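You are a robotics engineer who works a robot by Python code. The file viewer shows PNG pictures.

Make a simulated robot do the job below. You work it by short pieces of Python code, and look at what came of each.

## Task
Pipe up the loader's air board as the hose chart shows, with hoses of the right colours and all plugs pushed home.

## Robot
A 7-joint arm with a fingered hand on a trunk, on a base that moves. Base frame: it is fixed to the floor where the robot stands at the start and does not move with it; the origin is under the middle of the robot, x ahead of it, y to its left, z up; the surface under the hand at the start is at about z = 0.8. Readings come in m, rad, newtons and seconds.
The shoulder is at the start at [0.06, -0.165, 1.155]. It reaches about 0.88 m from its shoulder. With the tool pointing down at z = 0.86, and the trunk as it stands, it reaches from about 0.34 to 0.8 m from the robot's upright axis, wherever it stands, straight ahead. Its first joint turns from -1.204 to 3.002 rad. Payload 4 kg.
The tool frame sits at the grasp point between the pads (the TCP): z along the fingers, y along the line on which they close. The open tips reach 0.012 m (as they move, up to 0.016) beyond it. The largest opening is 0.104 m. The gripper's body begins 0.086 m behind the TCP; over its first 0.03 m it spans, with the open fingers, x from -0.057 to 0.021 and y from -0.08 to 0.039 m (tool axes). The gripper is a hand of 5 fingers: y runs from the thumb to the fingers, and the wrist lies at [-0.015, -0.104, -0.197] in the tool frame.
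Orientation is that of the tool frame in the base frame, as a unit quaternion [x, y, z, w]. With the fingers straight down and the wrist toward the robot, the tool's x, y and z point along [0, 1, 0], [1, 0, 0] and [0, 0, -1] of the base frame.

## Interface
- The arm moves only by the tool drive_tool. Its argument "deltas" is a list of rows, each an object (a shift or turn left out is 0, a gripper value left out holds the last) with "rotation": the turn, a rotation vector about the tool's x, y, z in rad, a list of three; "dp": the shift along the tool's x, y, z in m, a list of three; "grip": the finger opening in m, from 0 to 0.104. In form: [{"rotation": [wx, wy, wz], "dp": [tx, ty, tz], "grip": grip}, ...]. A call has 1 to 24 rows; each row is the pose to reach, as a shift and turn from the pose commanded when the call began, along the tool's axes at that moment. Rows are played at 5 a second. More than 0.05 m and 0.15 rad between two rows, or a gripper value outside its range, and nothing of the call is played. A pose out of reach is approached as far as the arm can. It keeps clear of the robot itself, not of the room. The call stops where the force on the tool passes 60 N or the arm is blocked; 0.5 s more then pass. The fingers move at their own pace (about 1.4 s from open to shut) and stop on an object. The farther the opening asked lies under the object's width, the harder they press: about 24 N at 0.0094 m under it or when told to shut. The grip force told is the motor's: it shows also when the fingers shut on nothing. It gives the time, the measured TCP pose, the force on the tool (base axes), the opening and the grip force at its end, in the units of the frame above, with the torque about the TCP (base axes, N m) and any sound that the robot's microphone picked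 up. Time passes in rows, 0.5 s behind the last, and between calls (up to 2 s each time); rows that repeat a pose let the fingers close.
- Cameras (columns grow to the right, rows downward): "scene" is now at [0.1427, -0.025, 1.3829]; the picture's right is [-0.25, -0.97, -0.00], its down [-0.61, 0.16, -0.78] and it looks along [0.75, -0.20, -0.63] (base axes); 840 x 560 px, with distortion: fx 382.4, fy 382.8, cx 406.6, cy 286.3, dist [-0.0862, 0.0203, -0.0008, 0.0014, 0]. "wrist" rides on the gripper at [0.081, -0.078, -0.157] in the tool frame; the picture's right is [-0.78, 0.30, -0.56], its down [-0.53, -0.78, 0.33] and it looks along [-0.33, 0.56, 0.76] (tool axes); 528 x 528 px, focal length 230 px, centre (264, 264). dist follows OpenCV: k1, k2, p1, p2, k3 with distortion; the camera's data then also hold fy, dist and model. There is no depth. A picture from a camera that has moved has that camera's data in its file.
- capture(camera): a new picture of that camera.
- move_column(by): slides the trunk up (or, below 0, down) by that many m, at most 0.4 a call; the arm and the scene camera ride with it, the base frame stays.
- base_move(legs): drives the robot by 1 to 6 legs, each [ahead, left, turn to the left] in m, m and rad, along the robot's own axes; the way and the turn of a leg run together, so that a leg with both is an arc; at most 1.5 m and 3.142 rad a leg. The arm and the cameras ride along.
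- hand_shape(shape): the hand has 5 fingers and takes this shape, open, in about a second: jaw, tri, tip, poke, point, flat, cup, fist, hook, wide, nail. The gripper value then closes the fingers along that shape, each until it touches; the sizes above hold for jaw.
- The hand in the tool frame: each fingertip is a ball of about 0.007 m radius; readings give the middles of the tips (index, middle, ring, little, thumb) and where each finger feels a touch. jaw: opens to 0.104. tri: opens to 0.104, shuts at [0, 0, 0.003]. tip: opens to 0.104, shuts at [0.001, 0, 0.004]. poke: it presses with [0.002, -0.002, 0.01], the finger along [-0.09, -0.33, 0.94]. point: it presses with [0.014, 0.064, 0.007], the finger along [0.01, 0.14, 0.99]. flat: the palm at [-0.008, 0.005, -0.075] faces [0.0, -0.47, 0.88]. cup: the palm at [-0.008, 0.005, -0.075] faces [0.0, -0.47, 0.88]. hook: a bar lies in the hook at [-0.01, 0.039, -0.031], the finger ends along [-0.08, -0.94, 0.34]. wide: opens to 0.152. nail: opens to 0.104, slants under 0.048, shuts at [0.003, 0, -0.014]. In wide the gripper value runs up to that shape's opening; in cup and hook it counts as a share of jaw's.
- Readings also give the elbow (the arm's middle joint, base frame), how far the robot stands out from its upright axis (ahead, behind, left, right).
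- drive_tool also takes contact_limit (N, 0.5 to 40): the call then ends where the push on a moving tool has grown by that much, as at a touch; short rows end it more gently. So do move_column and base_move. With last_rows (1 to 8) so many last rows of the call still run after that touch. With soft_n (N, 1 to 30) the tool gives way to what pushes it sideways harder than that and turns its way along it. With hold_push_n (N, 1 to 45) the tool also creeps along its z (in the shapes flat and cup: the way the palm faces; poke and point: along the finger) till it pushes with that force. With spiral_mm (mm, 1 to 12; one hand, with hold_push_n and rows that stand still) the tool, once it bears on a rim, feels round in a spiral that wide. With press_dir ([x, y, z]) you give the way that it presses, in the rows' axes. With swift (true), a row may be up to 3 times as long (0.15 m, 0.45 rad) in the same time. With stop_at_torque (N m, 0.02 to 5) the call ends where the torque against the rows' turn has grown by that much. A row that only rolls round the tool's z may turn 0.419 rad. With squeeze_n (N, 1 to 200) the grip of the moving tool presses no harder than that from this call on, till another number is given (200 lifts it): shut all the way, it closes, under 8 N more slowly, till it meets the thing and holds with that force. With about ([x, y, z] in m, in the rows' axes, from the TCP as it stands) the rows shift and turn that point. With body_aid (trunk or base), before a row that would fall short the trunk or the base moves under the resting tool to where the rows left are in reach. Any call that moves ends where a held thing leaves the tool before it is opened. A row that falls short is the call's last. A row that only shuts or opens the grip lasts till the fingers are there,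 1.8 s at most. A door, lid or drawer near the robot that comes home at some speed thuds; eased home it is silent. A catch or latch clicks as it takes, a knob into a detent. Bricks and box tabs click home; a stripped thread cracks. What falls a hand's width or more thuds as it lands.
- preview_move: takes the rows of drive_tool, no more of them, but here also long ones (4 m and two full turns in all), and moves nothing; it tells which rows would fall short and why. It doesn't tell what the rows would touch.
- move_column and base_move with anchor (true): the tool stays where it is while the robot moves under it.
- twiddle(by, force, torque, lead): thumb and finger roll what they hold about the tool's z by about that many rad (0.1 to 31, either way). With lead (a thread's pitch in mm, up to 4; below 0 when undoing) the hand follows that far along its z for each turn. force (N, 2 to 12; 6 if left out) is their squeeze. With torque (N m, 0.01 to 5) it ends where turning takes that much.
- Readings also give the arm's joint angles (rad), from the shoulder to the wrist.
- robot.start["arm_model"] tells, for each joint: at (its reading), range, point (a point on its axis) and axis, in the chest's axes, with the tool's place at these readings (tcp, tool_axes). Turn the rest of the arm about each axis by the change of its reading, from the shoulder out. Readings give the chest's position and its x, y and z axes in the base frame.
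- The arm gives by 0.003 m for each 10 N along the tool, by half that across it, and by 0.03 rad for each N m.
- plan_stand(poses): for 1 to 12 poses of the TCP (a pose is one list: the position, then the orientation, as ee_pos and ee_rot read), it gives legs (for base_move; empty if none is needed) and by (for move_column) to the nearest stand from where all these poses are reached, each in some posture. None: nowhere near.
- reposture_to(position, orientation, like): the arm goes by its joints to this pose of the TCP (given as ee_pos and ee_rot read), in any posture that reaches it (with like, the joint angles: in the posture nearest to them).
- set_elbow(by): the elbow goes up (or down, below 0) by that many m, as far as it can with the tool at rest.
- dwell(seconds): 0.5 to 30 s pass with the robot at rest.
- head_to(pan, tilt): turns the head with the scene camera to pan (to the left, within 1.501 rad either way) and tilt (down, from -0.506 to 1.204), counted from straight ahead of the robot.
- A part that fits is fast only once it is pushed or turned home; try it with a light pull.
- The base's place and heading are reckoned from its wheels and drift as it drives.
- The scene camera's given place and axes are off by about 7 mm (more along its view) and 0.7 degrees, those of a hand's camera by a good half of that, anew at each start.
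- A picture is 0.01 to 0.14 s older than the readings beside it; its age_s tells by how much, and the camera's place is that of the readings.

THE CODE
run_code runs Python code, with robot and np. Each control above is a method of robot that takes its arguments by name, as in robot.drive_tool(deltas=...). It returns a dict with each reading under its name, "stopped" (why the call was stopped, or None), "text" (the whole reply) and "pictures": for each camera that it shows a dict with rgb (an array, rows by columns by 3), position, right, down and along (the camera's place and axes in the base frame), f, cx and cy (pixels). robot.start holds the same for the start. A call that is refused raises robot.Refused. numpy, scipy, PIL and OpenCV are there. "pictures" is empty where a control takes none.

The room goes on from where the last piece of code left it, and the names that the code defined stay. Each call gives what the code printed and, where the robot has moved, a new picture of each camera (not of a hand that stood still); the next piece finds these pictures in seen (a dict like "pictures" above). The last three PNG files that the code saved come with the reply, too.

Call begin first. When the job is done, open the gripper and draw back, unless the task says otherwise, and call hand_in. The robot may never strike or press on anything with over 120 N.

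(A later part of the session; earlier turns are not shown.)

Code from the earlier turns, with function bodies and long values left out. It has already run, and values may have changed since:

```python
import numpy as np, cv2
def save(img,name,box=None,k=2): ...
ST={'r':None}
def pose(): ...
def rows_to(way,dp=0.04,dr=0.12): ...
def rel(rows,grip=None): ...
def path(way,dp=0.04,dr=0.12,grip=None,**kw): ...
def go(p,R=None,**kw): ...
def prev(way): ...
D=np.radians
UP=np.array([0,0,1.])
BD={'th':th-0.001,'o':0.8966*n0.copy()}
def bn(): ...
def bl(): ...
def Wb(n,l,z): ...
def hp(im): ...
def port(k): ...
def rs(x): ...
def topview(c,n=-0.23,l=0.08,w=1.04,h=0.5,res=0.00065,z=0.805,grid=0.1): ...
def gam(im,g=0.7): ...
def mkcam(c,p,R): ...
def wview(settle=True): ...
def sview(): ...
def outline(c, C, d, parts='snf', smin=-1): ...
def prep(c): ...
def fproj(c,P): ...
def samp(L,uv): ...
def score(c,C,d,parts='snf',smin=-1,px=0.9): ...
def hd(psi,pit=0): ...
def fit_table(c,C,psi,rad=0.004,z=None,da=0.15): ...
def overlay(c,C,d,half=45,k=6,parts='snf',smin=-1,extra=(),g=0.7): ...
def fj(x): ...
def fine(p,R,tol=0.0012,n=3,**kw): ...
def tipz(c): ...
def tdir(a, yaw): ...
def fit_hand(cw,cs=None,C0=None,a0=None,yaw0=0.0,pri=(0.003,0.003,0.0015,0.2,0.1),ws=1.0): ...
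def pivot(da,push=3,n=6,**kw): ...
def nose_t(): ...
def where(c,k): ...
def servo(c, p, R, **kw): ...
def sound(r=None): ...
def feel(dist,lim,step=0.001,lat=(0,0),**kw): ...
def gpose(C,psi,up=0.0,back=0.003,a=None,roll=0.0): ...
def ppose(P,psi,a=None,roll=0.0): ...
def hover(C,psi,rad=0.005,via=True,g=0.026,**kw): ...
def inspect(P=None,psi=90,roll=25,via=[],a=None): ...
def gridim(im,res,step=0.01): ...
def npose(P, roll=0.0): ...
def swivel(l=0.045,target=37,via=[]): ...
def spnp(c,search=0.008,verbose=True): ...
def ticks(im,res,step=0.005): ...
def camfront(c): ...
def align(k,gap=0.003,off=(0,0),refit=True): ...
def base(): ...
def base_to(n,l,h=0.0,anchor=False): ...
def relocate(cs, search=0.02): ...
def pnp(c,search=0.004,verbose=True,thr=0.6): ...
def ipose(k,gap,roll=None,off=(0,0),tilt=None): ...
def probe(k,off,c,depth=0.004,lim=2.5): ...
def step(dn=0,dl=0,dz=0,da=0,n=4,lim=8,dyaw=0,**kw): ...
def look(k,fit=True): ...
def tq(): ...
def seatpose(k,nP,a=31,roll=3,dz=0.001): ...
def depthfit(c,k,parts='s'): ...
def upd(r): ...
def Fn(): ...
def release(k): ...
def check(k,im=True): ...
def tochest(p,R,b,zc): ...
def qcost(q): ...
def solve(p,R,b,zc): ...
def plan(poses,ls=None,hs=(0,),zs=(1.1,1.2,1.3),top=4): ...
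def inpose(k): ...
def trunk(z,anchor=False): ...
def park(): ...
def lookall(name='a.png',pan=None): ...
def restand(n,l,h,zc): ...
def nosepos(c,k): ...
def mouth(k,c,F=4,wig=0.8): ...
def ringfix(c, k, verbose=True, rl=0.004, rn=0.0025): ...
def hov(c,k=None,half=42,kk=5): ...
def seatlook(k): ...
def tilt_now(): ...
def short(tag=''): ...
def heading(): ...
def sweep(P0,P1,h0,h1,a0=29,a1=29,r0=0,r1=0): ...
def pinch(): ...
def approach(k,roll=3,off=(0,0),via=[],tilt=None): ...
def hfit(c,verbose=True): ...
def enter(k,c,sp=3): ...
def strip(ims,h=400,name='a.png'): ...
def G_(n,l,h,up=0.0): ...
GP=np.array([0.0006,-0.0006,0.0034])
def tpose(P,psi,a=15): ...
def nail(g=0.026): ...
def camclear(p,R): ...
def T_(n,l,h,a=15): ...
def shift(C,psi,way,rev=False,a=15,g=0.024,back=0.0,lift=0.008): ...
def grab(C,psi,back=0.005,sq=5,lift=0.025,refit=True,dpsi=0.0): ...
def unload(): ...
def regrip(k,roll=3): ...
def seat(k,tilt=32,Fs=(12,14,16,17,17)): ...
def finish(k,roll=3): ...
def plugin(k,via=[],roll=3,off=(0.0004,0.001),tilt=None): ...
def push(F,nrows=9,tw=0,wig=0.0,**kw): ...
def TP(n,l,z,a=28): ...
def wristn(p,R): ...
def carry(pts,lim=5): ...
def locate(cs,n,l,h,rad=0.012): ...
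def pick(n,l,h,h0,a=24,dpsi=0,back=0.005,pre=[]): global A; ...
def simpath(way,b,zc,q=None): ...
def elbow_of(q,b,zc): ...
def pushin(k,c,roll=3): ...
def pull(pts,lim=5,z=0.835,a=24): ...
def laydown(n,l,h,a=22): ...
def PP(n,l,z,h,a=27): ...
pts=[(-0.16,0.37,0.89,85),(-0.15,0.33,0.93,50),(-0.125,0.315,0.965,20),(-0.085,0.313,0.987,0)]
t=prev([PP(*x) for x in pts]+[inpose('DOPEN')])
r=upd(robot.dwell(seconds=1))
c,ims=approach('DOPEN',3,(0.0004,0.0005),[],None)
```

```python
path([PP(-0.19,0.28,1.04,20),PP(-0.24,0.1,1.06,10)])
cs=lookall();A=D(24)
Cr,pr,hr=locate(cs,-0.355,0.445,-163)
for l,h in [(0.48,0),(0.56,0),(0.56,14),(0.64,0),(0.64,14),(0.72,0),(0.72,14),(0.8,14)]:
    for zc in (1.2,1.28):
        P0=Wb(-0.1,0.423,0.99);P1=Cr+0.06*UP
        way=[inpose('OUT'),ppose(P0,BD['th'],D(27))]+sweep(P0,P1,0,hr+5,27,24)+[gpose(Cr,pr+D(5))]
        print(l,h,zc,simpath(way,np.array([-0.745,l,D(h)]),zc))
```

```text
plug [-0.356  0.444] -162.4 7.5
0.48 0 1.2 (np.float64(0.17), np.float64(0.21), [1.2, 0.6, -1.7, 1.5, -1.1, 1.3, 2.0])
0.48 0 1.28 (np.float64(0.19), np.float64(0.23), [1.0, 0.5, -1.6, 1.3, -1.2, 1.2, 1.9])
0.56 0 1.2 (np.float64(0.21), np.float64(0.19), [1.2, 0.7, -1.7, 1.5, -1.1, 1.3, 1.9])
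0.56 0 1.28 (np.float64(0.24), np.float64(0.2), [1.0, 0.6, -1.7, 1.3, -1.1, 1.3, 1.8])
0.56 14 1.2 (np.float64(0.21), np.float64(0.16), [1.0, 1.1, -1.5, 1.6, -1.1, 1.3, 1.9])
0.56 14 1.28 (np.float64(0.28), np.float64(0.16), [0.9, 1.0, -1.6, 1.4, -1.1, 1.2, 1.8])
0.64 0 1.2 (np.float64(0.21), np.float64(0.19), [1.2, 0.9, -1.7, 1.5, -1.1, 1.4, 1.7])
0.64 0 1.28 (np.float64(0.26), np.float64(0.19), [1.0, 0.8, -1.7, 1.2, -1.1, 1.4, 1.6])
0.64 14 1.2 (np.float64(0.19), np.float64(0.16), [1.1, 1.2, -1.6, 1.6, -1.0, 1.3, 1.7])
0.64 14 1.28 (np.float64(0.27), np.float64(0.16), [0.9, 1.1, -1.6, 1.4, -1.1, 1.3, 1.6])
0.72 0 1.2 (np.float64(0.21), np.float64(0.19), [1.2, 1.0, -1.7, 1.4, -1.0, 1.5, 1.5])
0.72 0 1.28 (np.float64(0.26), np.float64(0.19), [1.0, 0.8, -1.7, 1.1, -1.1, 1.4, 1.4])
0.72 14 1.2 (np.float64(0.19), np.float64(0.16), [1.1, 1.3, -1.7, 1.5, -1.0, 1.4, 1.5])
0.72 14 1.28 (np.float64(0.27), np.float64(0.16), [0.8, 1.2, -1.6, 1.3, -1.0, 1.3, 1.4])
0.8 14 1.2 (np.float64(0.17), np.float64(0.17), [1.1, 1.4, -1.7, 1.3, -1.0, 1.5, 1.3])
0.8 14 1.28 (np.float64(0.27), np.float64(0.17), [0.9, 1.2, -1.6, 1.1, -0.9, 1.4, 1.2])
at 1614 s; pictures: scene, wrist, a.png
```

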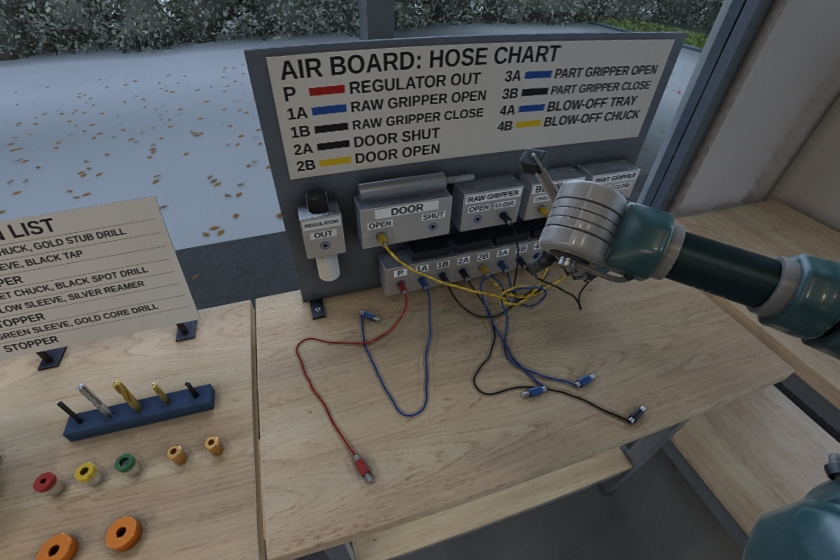

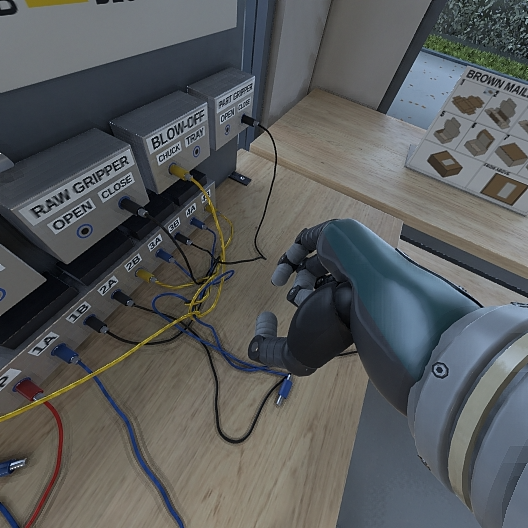

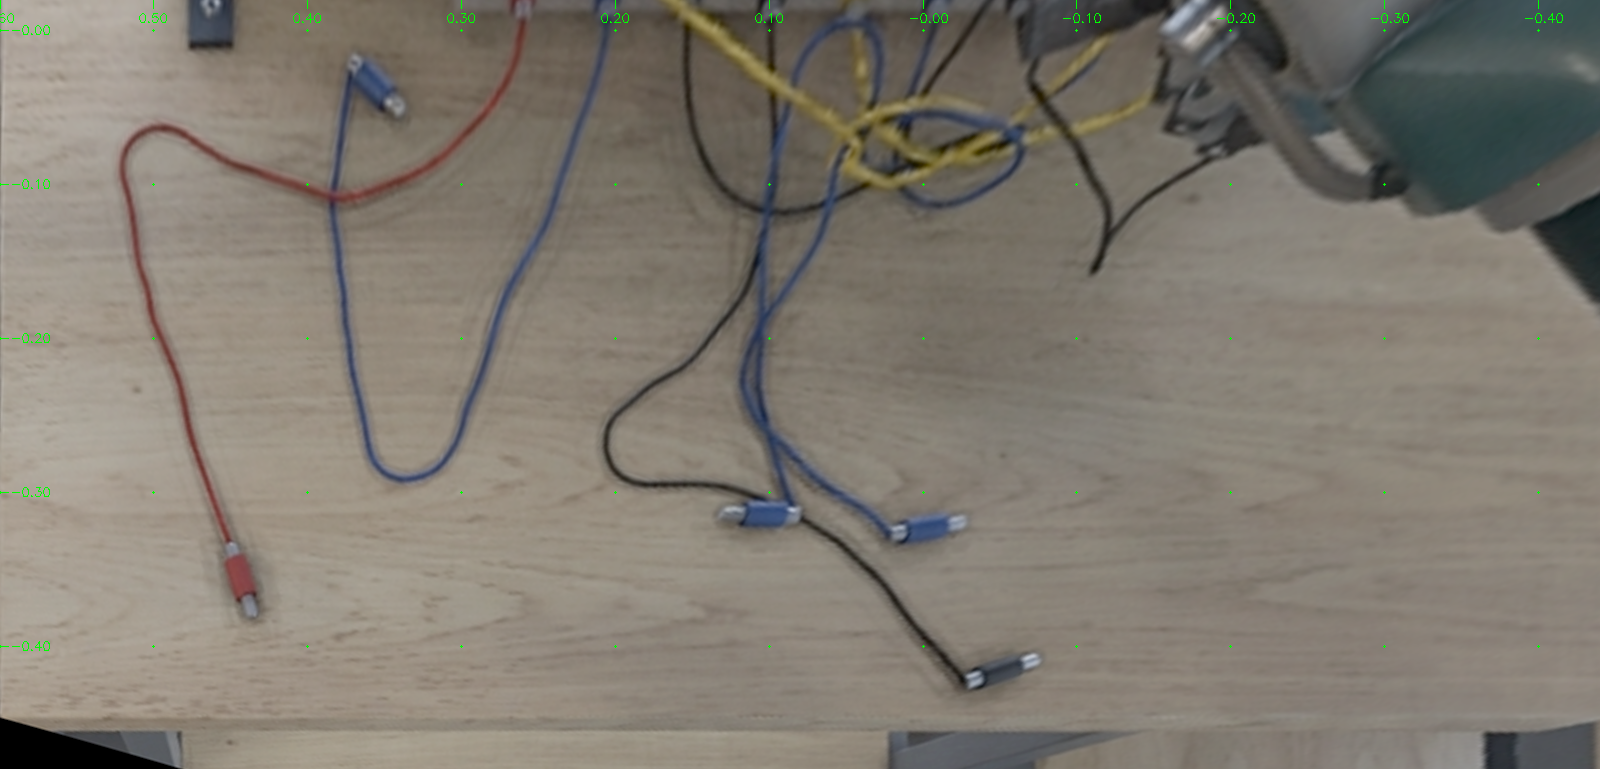

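```python
go(*PP(-0.27,0.40,1.0,0))
P0=Wb(-0.1,0.423,0.99);P1=Cr+0.06*UP
t=prev(sweep(pinch(),Cr+0.07*UP,0,hr+3,27,24)+[gpose(Cr,pr+D(3),-0.004)]+sweep(P1,P0,hr+3,0,24,27)+[inpose('OUT')]);print(t.split('\n')[0])
if t.startswith('every'):
    ok=pick(-0.356,0.444,-162,0,dpsi=3);print(ok,ST['r']['joint angles'])
```

```text
every row is in reach
spnp: too few
plug [-0.357  0.444] -162.2 7.7
every row is in reach [[-0.301, 0.552, 1.124], [-0.23, 0.533, 1.095], [-0.2, 0.463, 1.066], [-0.235, 0.379, 1.037]]
fit [-0.3568  0.4453  0.807 ] -161.6 7.9
fit [-0.357   0.4451  0.807 ] -160.4 7.6
down | t 1630.8 F [ 0.3 -0.1  2.8] w 0.0264 gf 0.1 ----x
lift (tips z 0.8086) | t 1635.4 F [ 0.2 -0.6  0.3] w 0.0088 gf 5.2 x---x
hand: C [  4.2   0.3 -10.1] yaw -1.8 sc 8.5
True [1.396, 0.538, -2.002, 1.508, -0.85, 1.096, 1.937]
at 1635 s; pictures: scene, wrist, a.png
```

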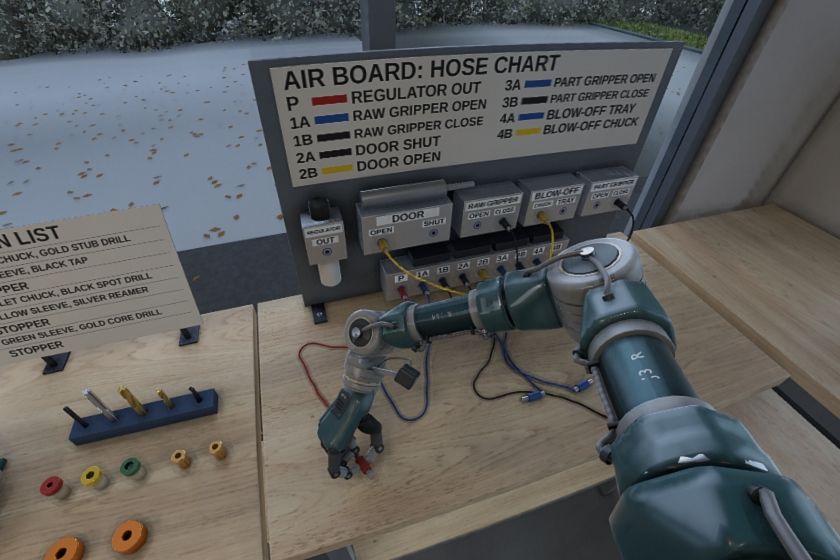

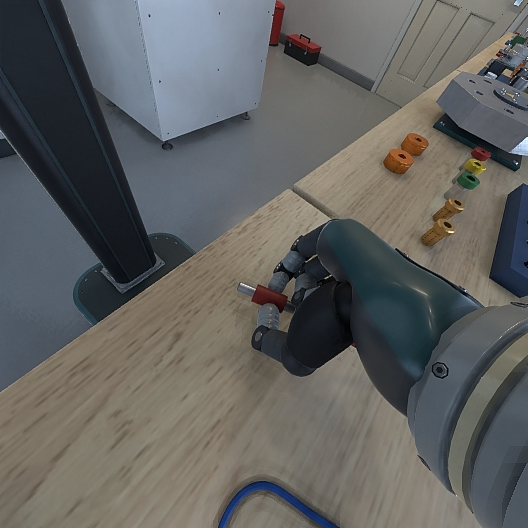

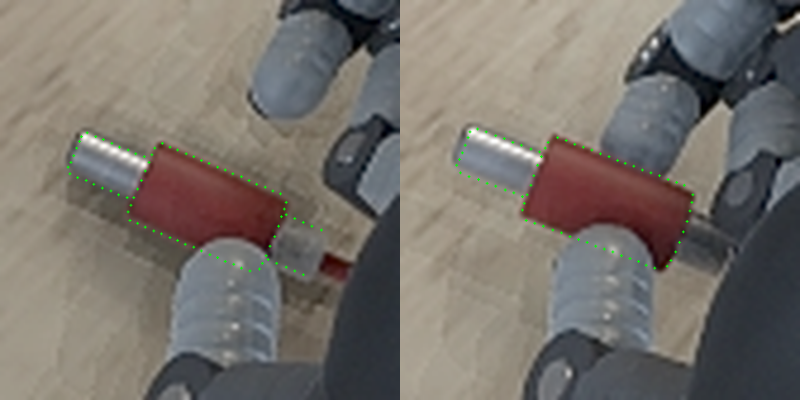

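```python
upd(robot.drive_tool(deltas=[{'grip':0.0}],squeeze_n=24))
pts=[(-0.32,0.44,0.88,-125),(-0.27,0.435,0.93,-85),(-0.2,0.43,0.965,-42),(-0.09,0.423,0.99,0)]
t=prev([PP(*x) for x in pts]+[inpose('OUT')]);print(t.split('\n')[0],[wristn(*PP(*x)).tolist() for x in pts])
if t.startswith('every'):
    ok=carry(pts,lim=3.5);print(ok,ST['r']['joint angles'])
    if ok:
        c,ims=approach('OUT',3,(0.0004,0.0007),[],None);short('appr');print(ST['r']['joint angles']);strip(ims,450,'a.png')
```

```text
every row is in reach [[-0.179, 0.462, 1.035], [-0.176, 0.542, 1.085], [-0.204, 0.573, 1.12], [-0.189, 0.526, 1.145]]
at -0.32,0.44,0.88,-125 | t 1637.8 F [-0.7  0.2  0. ] w 0.0074 gf 10.4 x---x
at -0.27,0.435,0.93,-85 | t 1639.7 F [-0.5 -0.  -0.2] w 0.0074 gf 10.8 x---x
at -0.2,0.43,0.965,-42 | t 1641.6 F [-0.6  0.2 -0.5] w 0.0074 gf 10.5 x---x
at -0.09,0.423,0.99,0 | t 1643.7 F [ 0.1 -0.1 -0.3] w 0.0074 gf 10.9 x---x
True [1.772, 0.164, -2.112, 1.368, -1.897, 1.592, -0.185]
pnp 1 dx mm [ 0.1 -0.7  0.3] rms 0.01
hand: C [  4.6   0.  -10. ] yaw 0.0 sc 7.8
nose vs OUT: n,l,z mm [-34.3  -2.1   0.4] yaw -2.4 pitch 5.8
ring score 0.176 dl,dn 1.0 -0.8
nose vs OUT: n,l,z mm [-14.3   0.1  -0.6] yaw -2.7 pitch 5.9
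ring score 0.113 dl,dn 0.4 -0.5
nose vs OUT: n,l,z mm [-4.7  1.2  1.9] yaw 3.3 pitch 6.1
ring score 0.103 dl,dn 1.6 -0.8
nose vs OUT: n,l,z mm [-4.   1.  -0.3] yaw 0.9 pitch 5.8
ring score 0.102 dl,dn 1.8 -0.5
nose vs OUT: n,l,z mm [-4.1  1.   1.3] yaw 0.1 pitch 6.5
cam front -0.0139
appr | t 1651.0 F [0.4 0.  0. ] w 0.0071 gf 8.9 x---x
[1.702, 0.084, -2.082, 1.044, -1.876, 1.517, -0.342]
at 1651 s; pictures: scene, wrist, a.png
```

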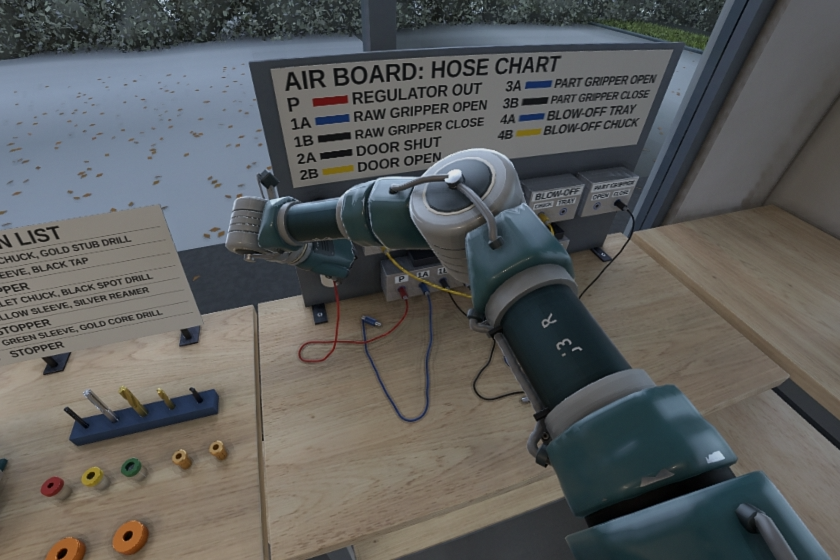

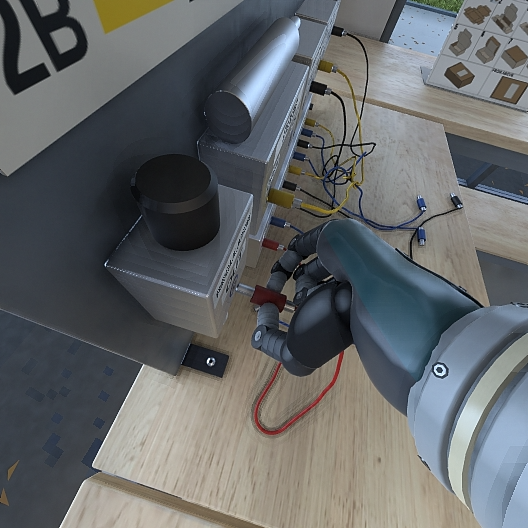

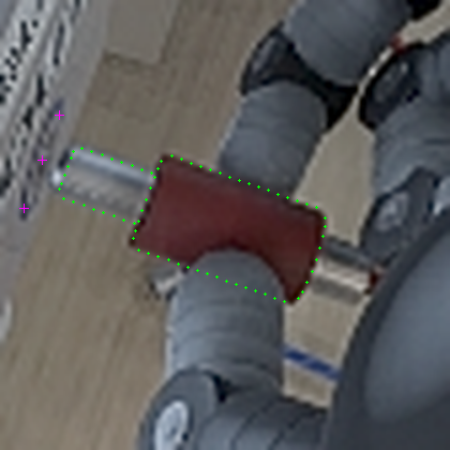

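```python
pushin('OUT',c,3)
```

```text
feel moved [ 4.5 -1.1  0.2] stop=False | t 1652.8 F [-0.9 -0.6 -1.3] w 0.0072 gf 10.6 x---x
   >> 1670.4 the tool went since the first touch: [0.0043, -0.0032, -0.0001]
None | t 1670.4 F [-4.7  0.3  0.2] w 0.0072 gf 24.0 x---x
hand: C [  3.5   0.4 -10.4] yaw -3.9 sc 6.8
nose vs OUT: n,l,z mm [5.6 1.6 2.8] yaw 1.5 pitch 9.7
after entry: gap 7.6 sc 4.6 hand sc 6.9
   gap 8.0 sc 4.0 pinch [-22.3   2.2   1.4] tq [-0.02 -0.03  0.07] cam -0.013
step [ 0.7 -0.8  0.4] stop=False | t 1671.4 F [-2.6  0.7  4.6] w 0.0072 gf 24.4 x---x
push 12: [ 1.8 -0.2 -0.4]  | t 1675.1 F [-10.8  -0.9   2.9] w 0.0069 gf 24.5 x---x
   gap 7.2 sc 5.1 pinch [-19.9   1.7   1. ] tq [-0.07  0.03  0.04] cam -0.0104
step [ 0.1 -0.6  1. ] stop=False | t 1676.1 F [-10.9   1.    0. ] w 0.0063 gf 24.3 x---x
   >> 1679.8 heard: snap
push 14: [ 5.7  0.5 -1.1]  | t 1679.8 F [-10.3   0.3   0. ] w 0.0071 gf 24.7 x---x
   gap 2.2 sc 3.9 pinch [-15.    2.3   0.9] tq [-0.03  0.05  0.04] cam -0.0045
push 15: [ 0.7 -0.5  1.5]  | t 1682.0 F [-14.9  -0.9   0.7] w 0.0068 gf 23.9 x---x
   gap 1.4 sc 7.3 pinch [-13.7   1.3   2.6] tq [-0.    0.04 -0.03] cam -0.0033
step [-0.9  0.4 -0.5] stop=False | t 1682.6 F [-5.   0.8  1.9] w 0.007 gf 24.1 x---x
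step [-2.1 -0.2 -1.3] stop=False | t 1683.3 F [1.8 1.7 1.2] w 0.0065 gf 23.9 x---x
released | t 1686.4 F [ 0.2 -0.  -1.4] w 0.0187 gf 0.0 
pnp 2 dx mm [ 0.4 -0.1  0.3] rms 0.03
CHECK OUT gap -1.6 sc 8.4
OUT OK
at 1688 s; pictures: scene, wrist, a.png
```

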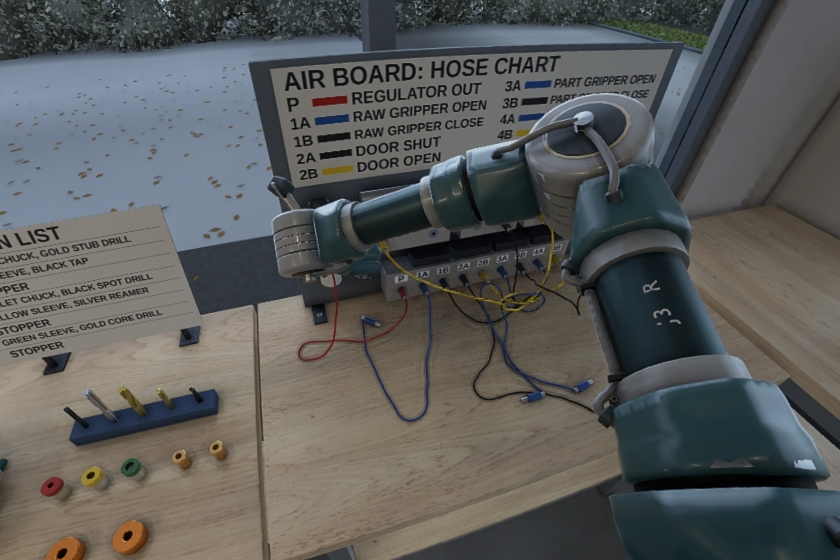

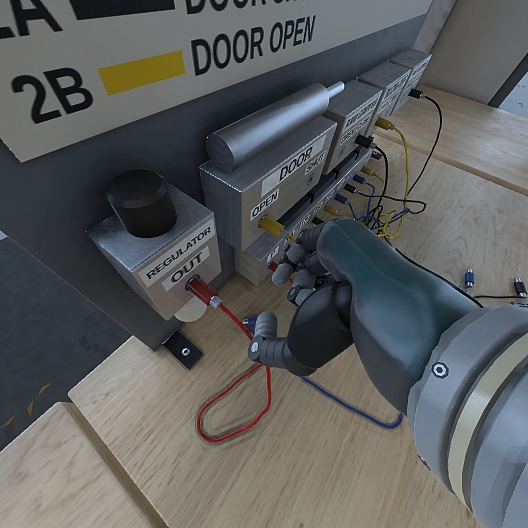

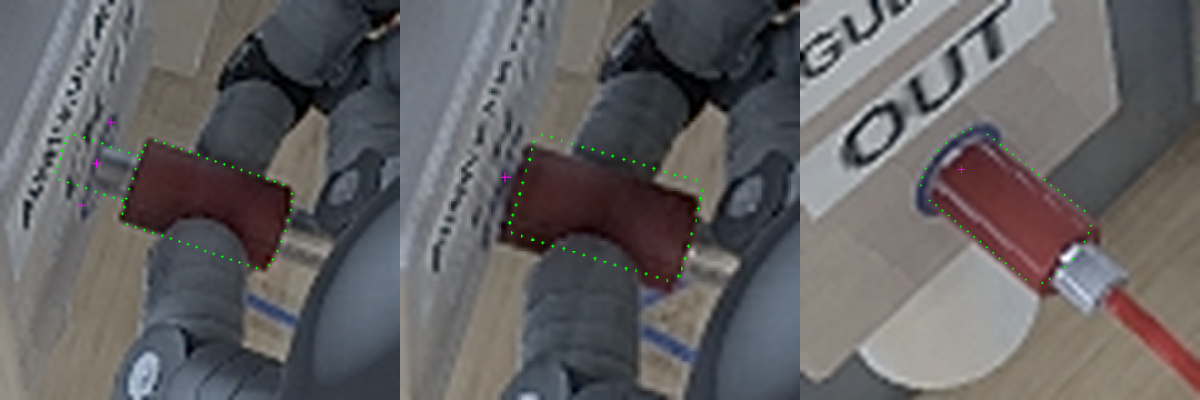

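```python
path([PP(-0.2,0.38,1.04,20),PP(-0.27,0.25,0.98,20),PP(-0.27,0.24,0.90,25,22)])
c=wview();cs=lookall('b.png');save(gam(c['rgb']),'a.png',k=2)
```

```text
at 1691 s; pictures: scene, wrist, b.png, a.png
```

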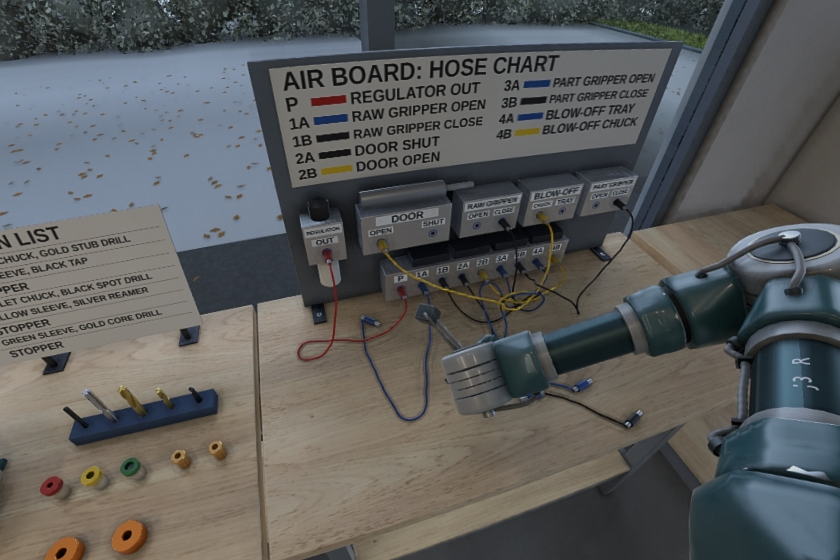

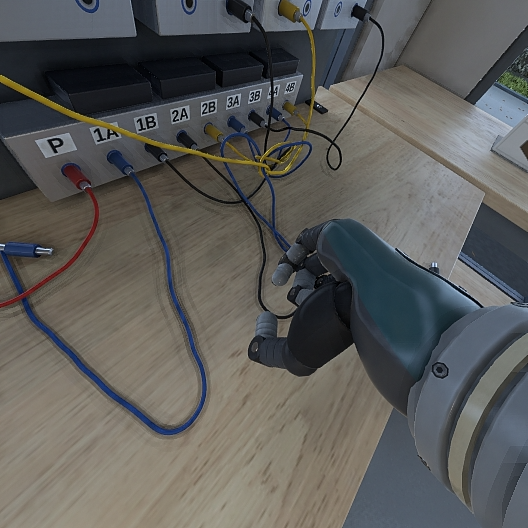

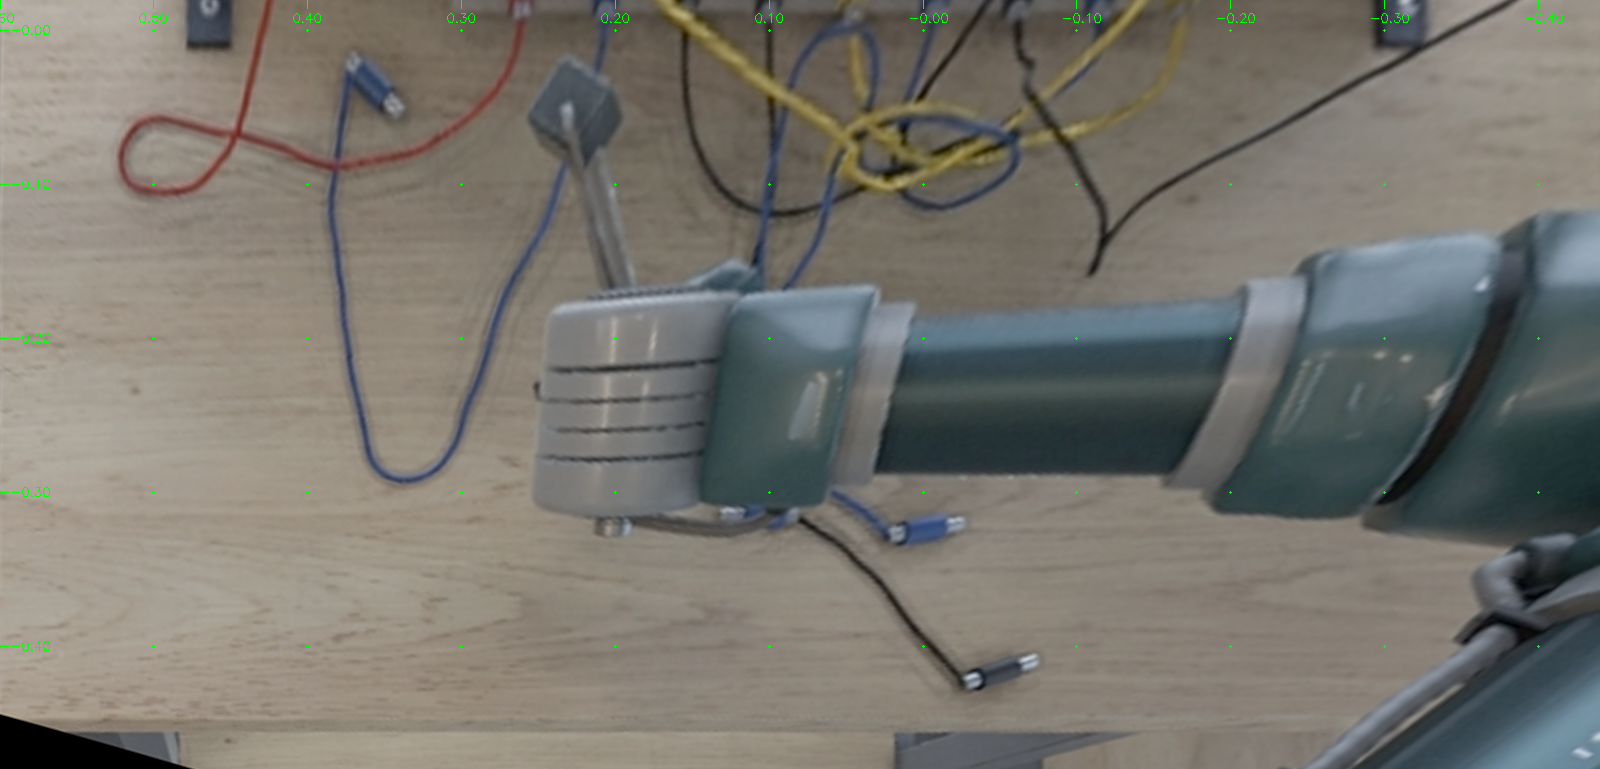

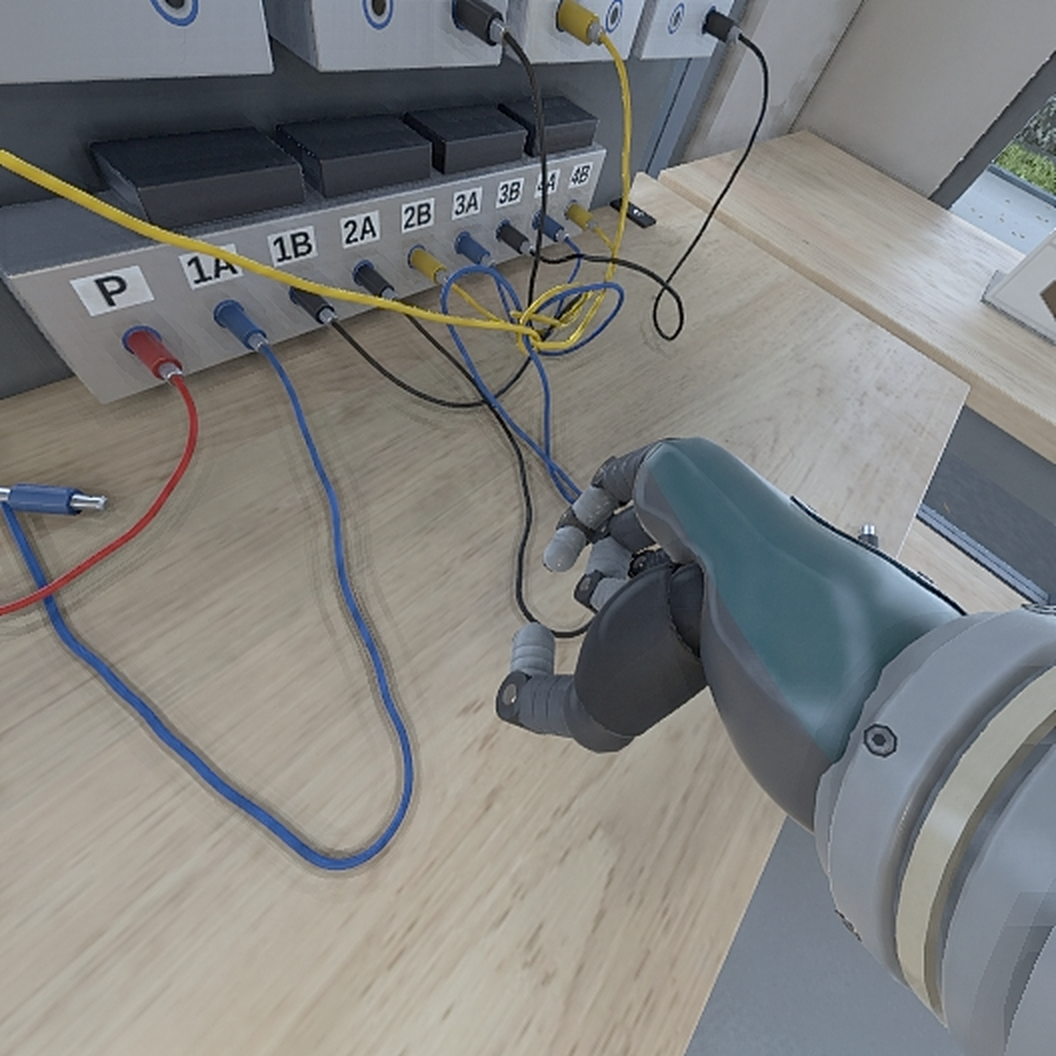

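```python
w=[tpose(Wb(-0.265,0.335,0.87),BD['th']+D(0),8),tpose(Wb(-0.265,0.335,0.807),BD['th'],8),tpose(Wb(-0.41,0.335,0.807),BD['th'],8)]
t=prev(w);print(t.split('\n')[0])
if t.startswith('every'):
    go(*w[0]);upd(robot.hand_shape(shape='tip'));upd(robot.drive_tool(deltas=[{'grip':0.012}]))
    go(*tpose(Wb(-0.265,0.335,0.82),BD['th'],8),dp=0.012,contact_limit=3)
    p,R=tpose(Wb(-0.265,0.335,0.804),BD['th'],8);upd(robot.drive_tool(deltas=rel(rows_to([(p,R)],0.0015)),contact_limit=1.5));short('down')
    p,R=pose();print((p+R@GP)[2]);dn=(R.T@-UP).tolist()
    r=upd(robot.drive_tool(deltas=rel(rows_to([(p-0.07*bn(),R)],0.004)),hold_push_n=1.5,press_dir=dn));short('drag '+str(r['stopped']))
    cs=lookall()
```

```text
every row is in reach
down | t 1700.9 F [0.1 0.  1. ] w 0.0107 gf 0.0 ----x
0.8093170611929867
drag None | t 1704.8 F [-0.5 -0.3  0.9] w 0.01 gf 0.0 ----x
at 1705 s; pictures: scene, wrist, a.png
```

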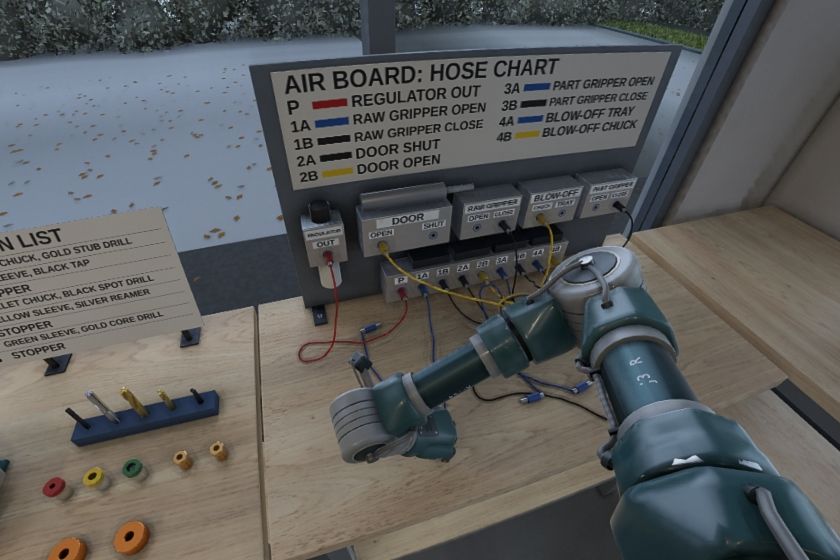

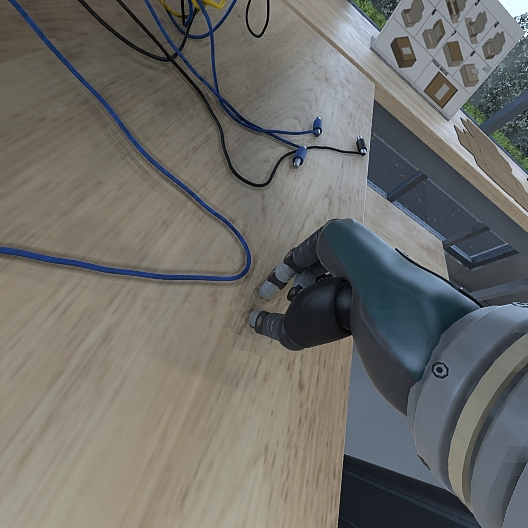

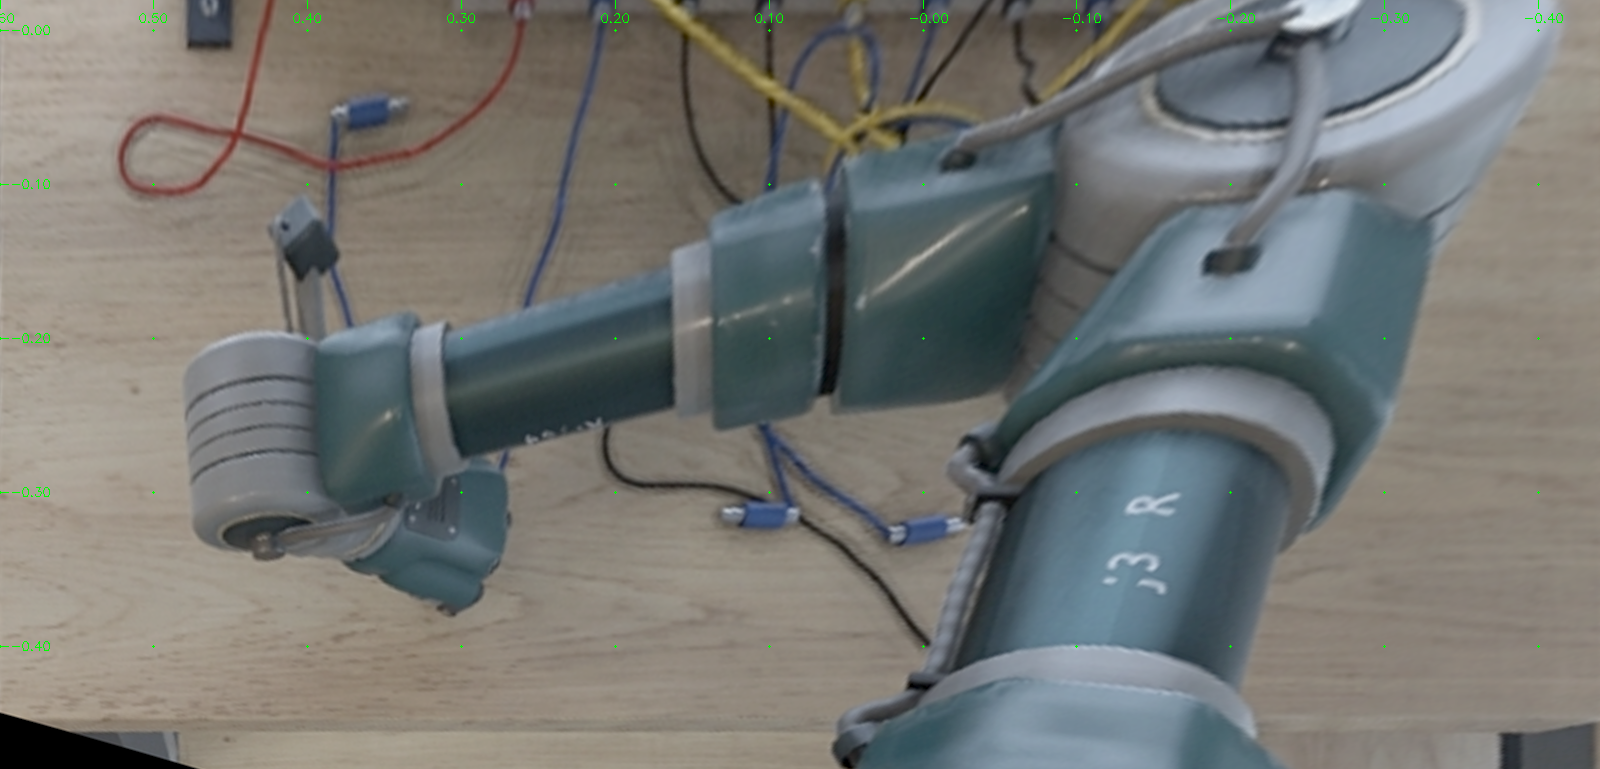

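```python
p,R=pose();go(p+0.05*UP,R,dp=0.015)
go(*tpose(Wb(-0.2,0.37,0.845),BD['th'],8),dp=0.025)
c=wview();save(gam(topview(c,-0.22,0.36,0.2,0.2,0.00025,0.802,0.02)),'a.png',k=1)
```

```text
at 1708 s; pictures: scene, wrist, a.png
```

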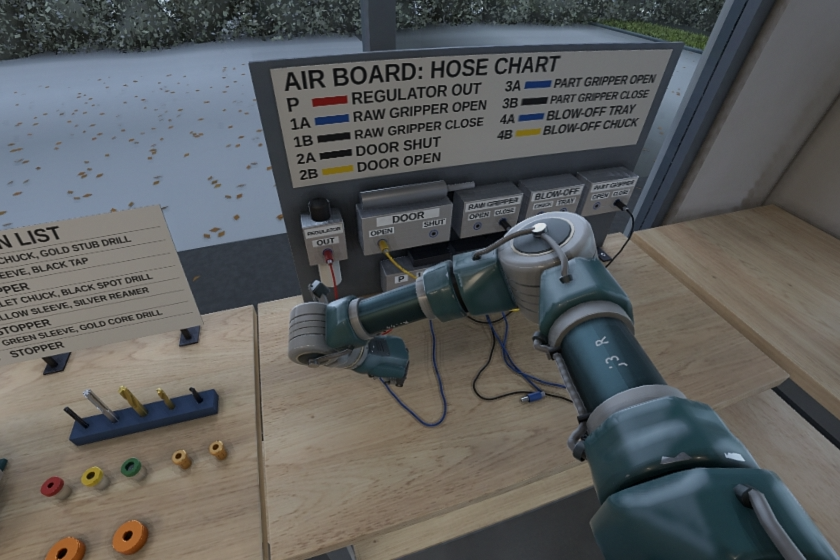

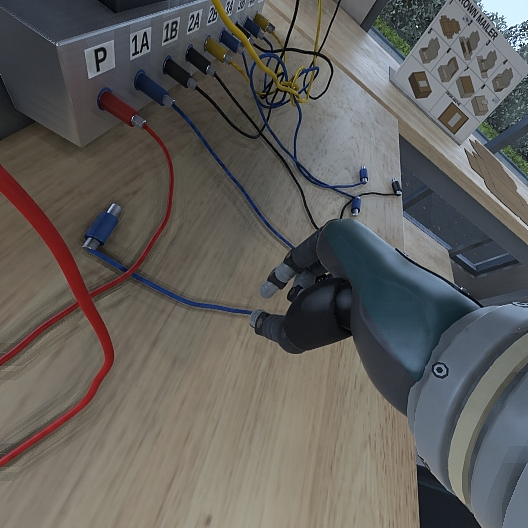

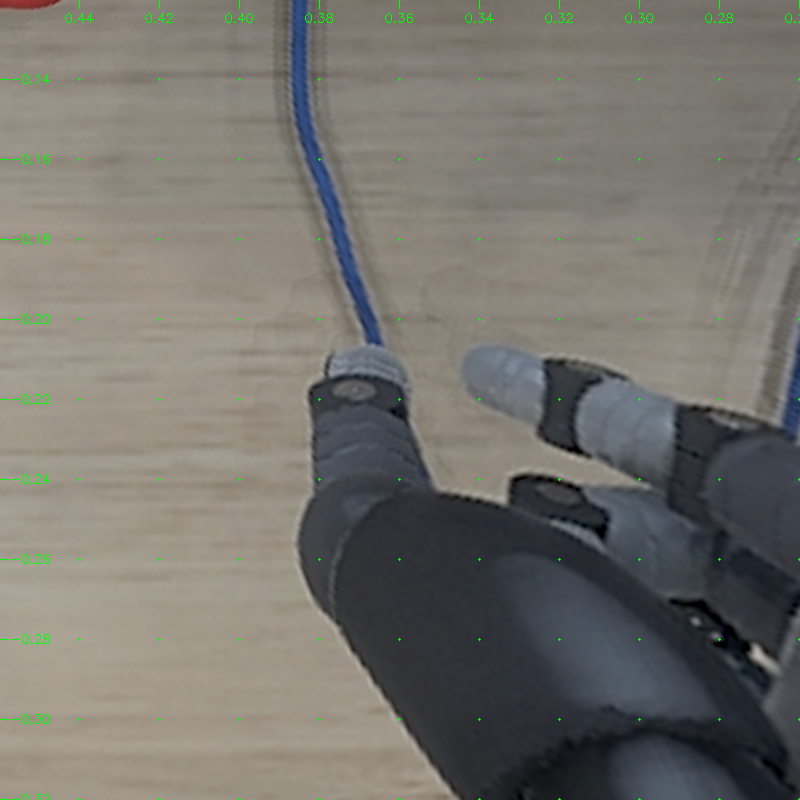

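```python
hq=BD['th']+D(15)
go(*tpose(Wb(-0.2,0.3685,0.82),hq,10),dp=0.012,contact_limit=3,grip=0.014)
p,R=tpose(Wb(-0.2,0.3685,0.804),hq,10);upd(robot.drive_tool(deltas=rel(rows_to([(p,R)],0.0015)),contact_limit=2))
dn=(R.T@-UP).tolist();upd(robot.drive_tool(deltas=[{}]*3,hold_push_n=3,press_dir=dn));short('down')
upd(robot.drive_tool(deltas=[{'grip':0.0}]*6,hold_push_n=3,press_dir=dn,squeeze_n=6));short('shut')
p,R=pose();print((p+R@GP)[2])
r=upd(robot.drive_tool(deltas=rel(rows_to([(p-0.07*bn(),R)],0.004)),hold_push_n=2,press_dir=dn));short('drag '+str(r['stopped']))
```

```text
down | t 1713.5 F [-0.3  0.2  3.1] w 0.0111 gf 0.0 ----x
shut | t 1715.4 F [ 0.1 -0.2  2.4] w 0.0001 gf 6.0 
0.8093618423434551
drag None | t 1719.5 F [ 0.7 -1.   1.5] w 0.0001 gf 3.0
at 1720 s; pictures: scene, wrist
```

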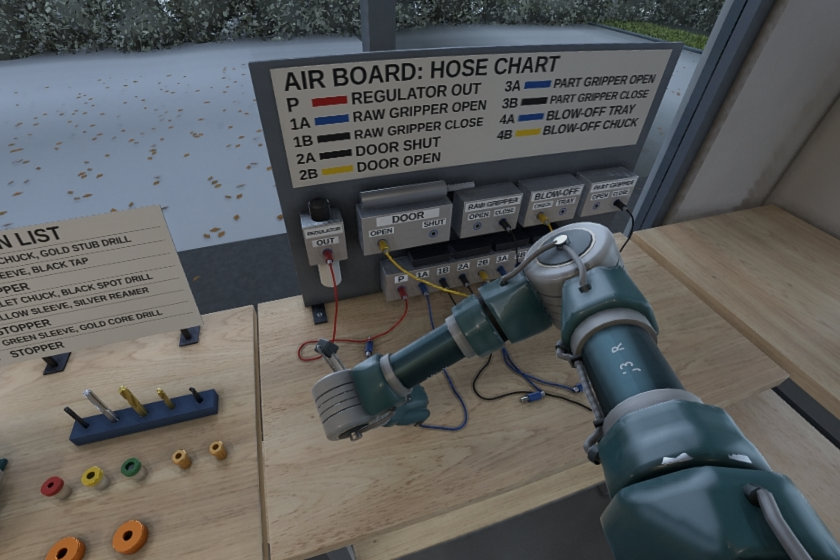

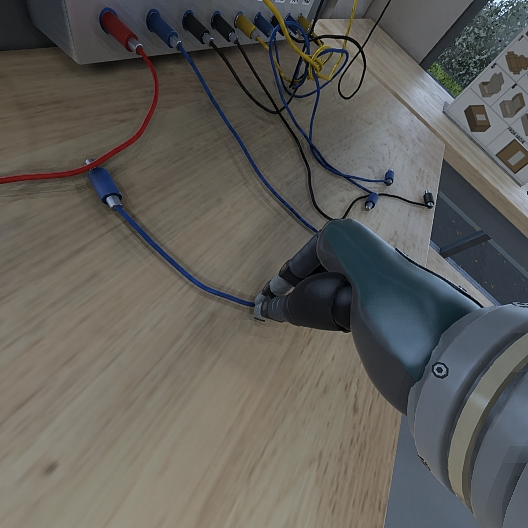

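```python
for i in range(2):
    p,R=pose();r=upd(robot.drive_tool(deltas=rel(rows_to([(p-0.06*bn()+0.012*bl(),R)],0.004)),hold_push_n=2,press_dir=dn));short('drag '+str(r['stopped']))
upd(robot.drive_tool(deltas=[{'grip':0.02}]));p,R=pose();go(p+0.06*UP,R,dp=0.015)
go(*PP(-0.28,0.15,1.0,10));nail();cs=lookall()
```

```text
drag None | t 1723.2 F [ 1.7 -0.3  3.5] w 0.0001 gf 6.3 
drag None | t 1726.8 F [ 1.  -0.9  1.9] w 0.0001 gf 5.8
at 1735 s; pictures: scene, wrist, a.png
```

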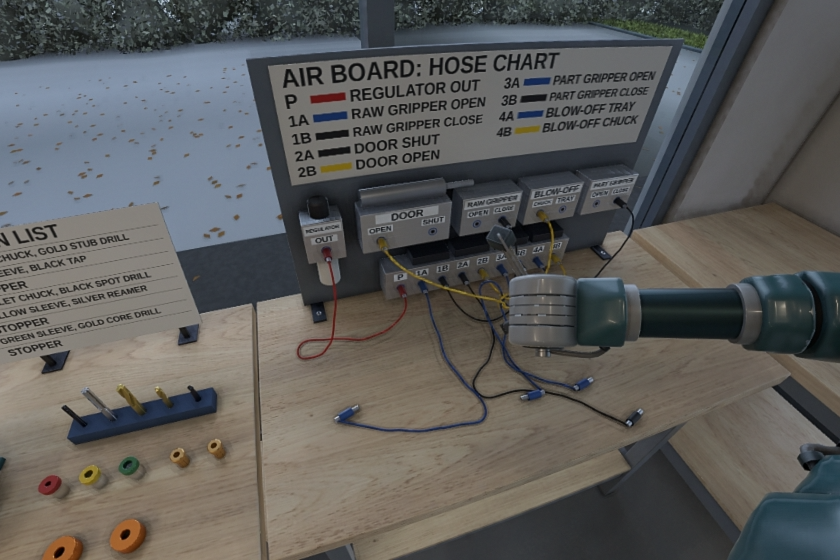

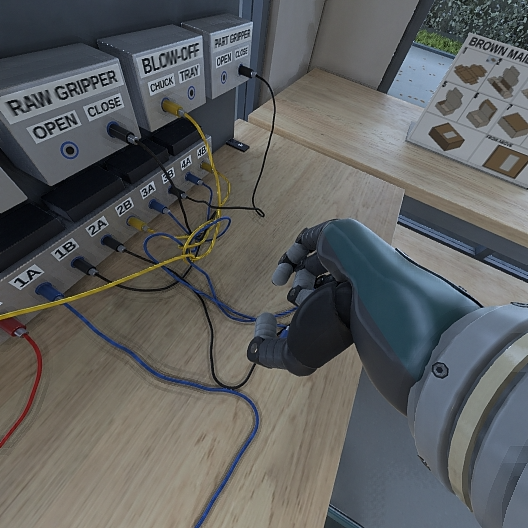

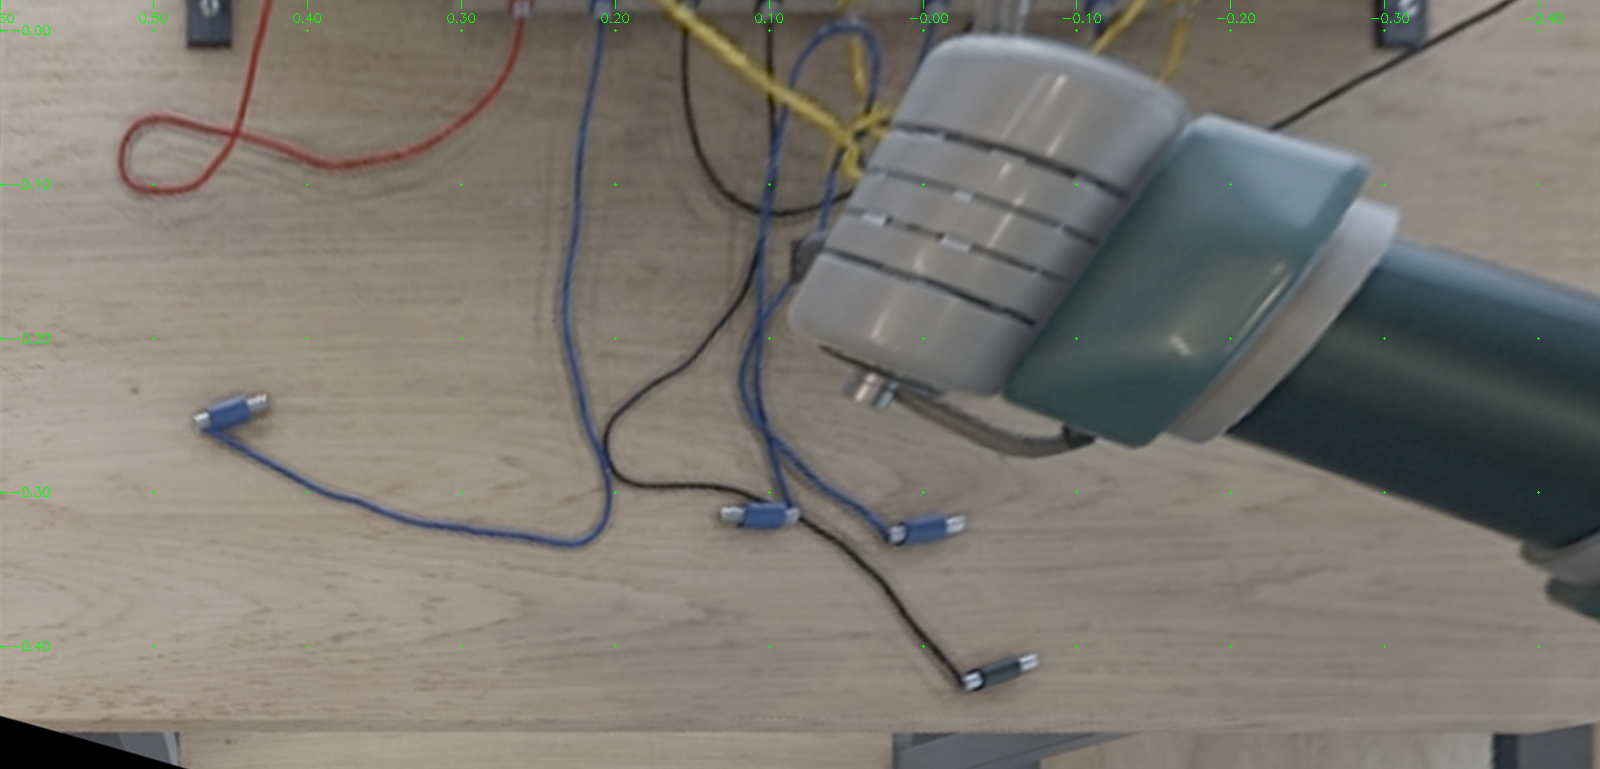

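```python
C,psi,hh=locate(cs,-0.248,0.45,-72)
w1=sweep(pinch(),C+0.09*UP,10,hh,27,15)
t=prev(w1+[T_(-0.248,0.45,hh),T_(-0.235,0.46,-10),T_(-0.22,0.465,45)]);print(t.split('\n')[0],[wristn(*w).tolist() for w in w1],wristn(*T_(-0.248,0.45,hh)))
if t.startswith('every') and path(w1):
    ok,im=shift(C,psi,[(-0.235,0.458,-25,0.005),(-0.222,0.468,15,0.005),(-0.21,0.475,45,0.004)],g=0.022,back=-0.006,lift=0.005)
    print(ok);strip([im],400,'b.png')
    go(*PP(-0.27,0.3,0.97,20));nail();cs=lookall()
```

```text
plug [-0.251  0.451] -66.8 7.8
every row is in reach [[-0.288, 0.431, 1.112], [-0.182, 0.551, 1.069]] [-0.179  0.552  1.   ]
fit [-0.2502  0.4521  0.807 ] -67.9 5.9
down | t 1749.7 F [0.5 0.2 2.4] w 0.0233 gf 0.0 ----x
shut | t 1752.0 F [0.7 0.5 2.8] w 0.0113 gf 4.1 x---x
moved | t 1756.9 F [ 0.4 -0.2 -0.9] w 0.0089 gf 3.1 x---x
True
at 1765 s; pictures: scene, wrist, b.png, a.png
```

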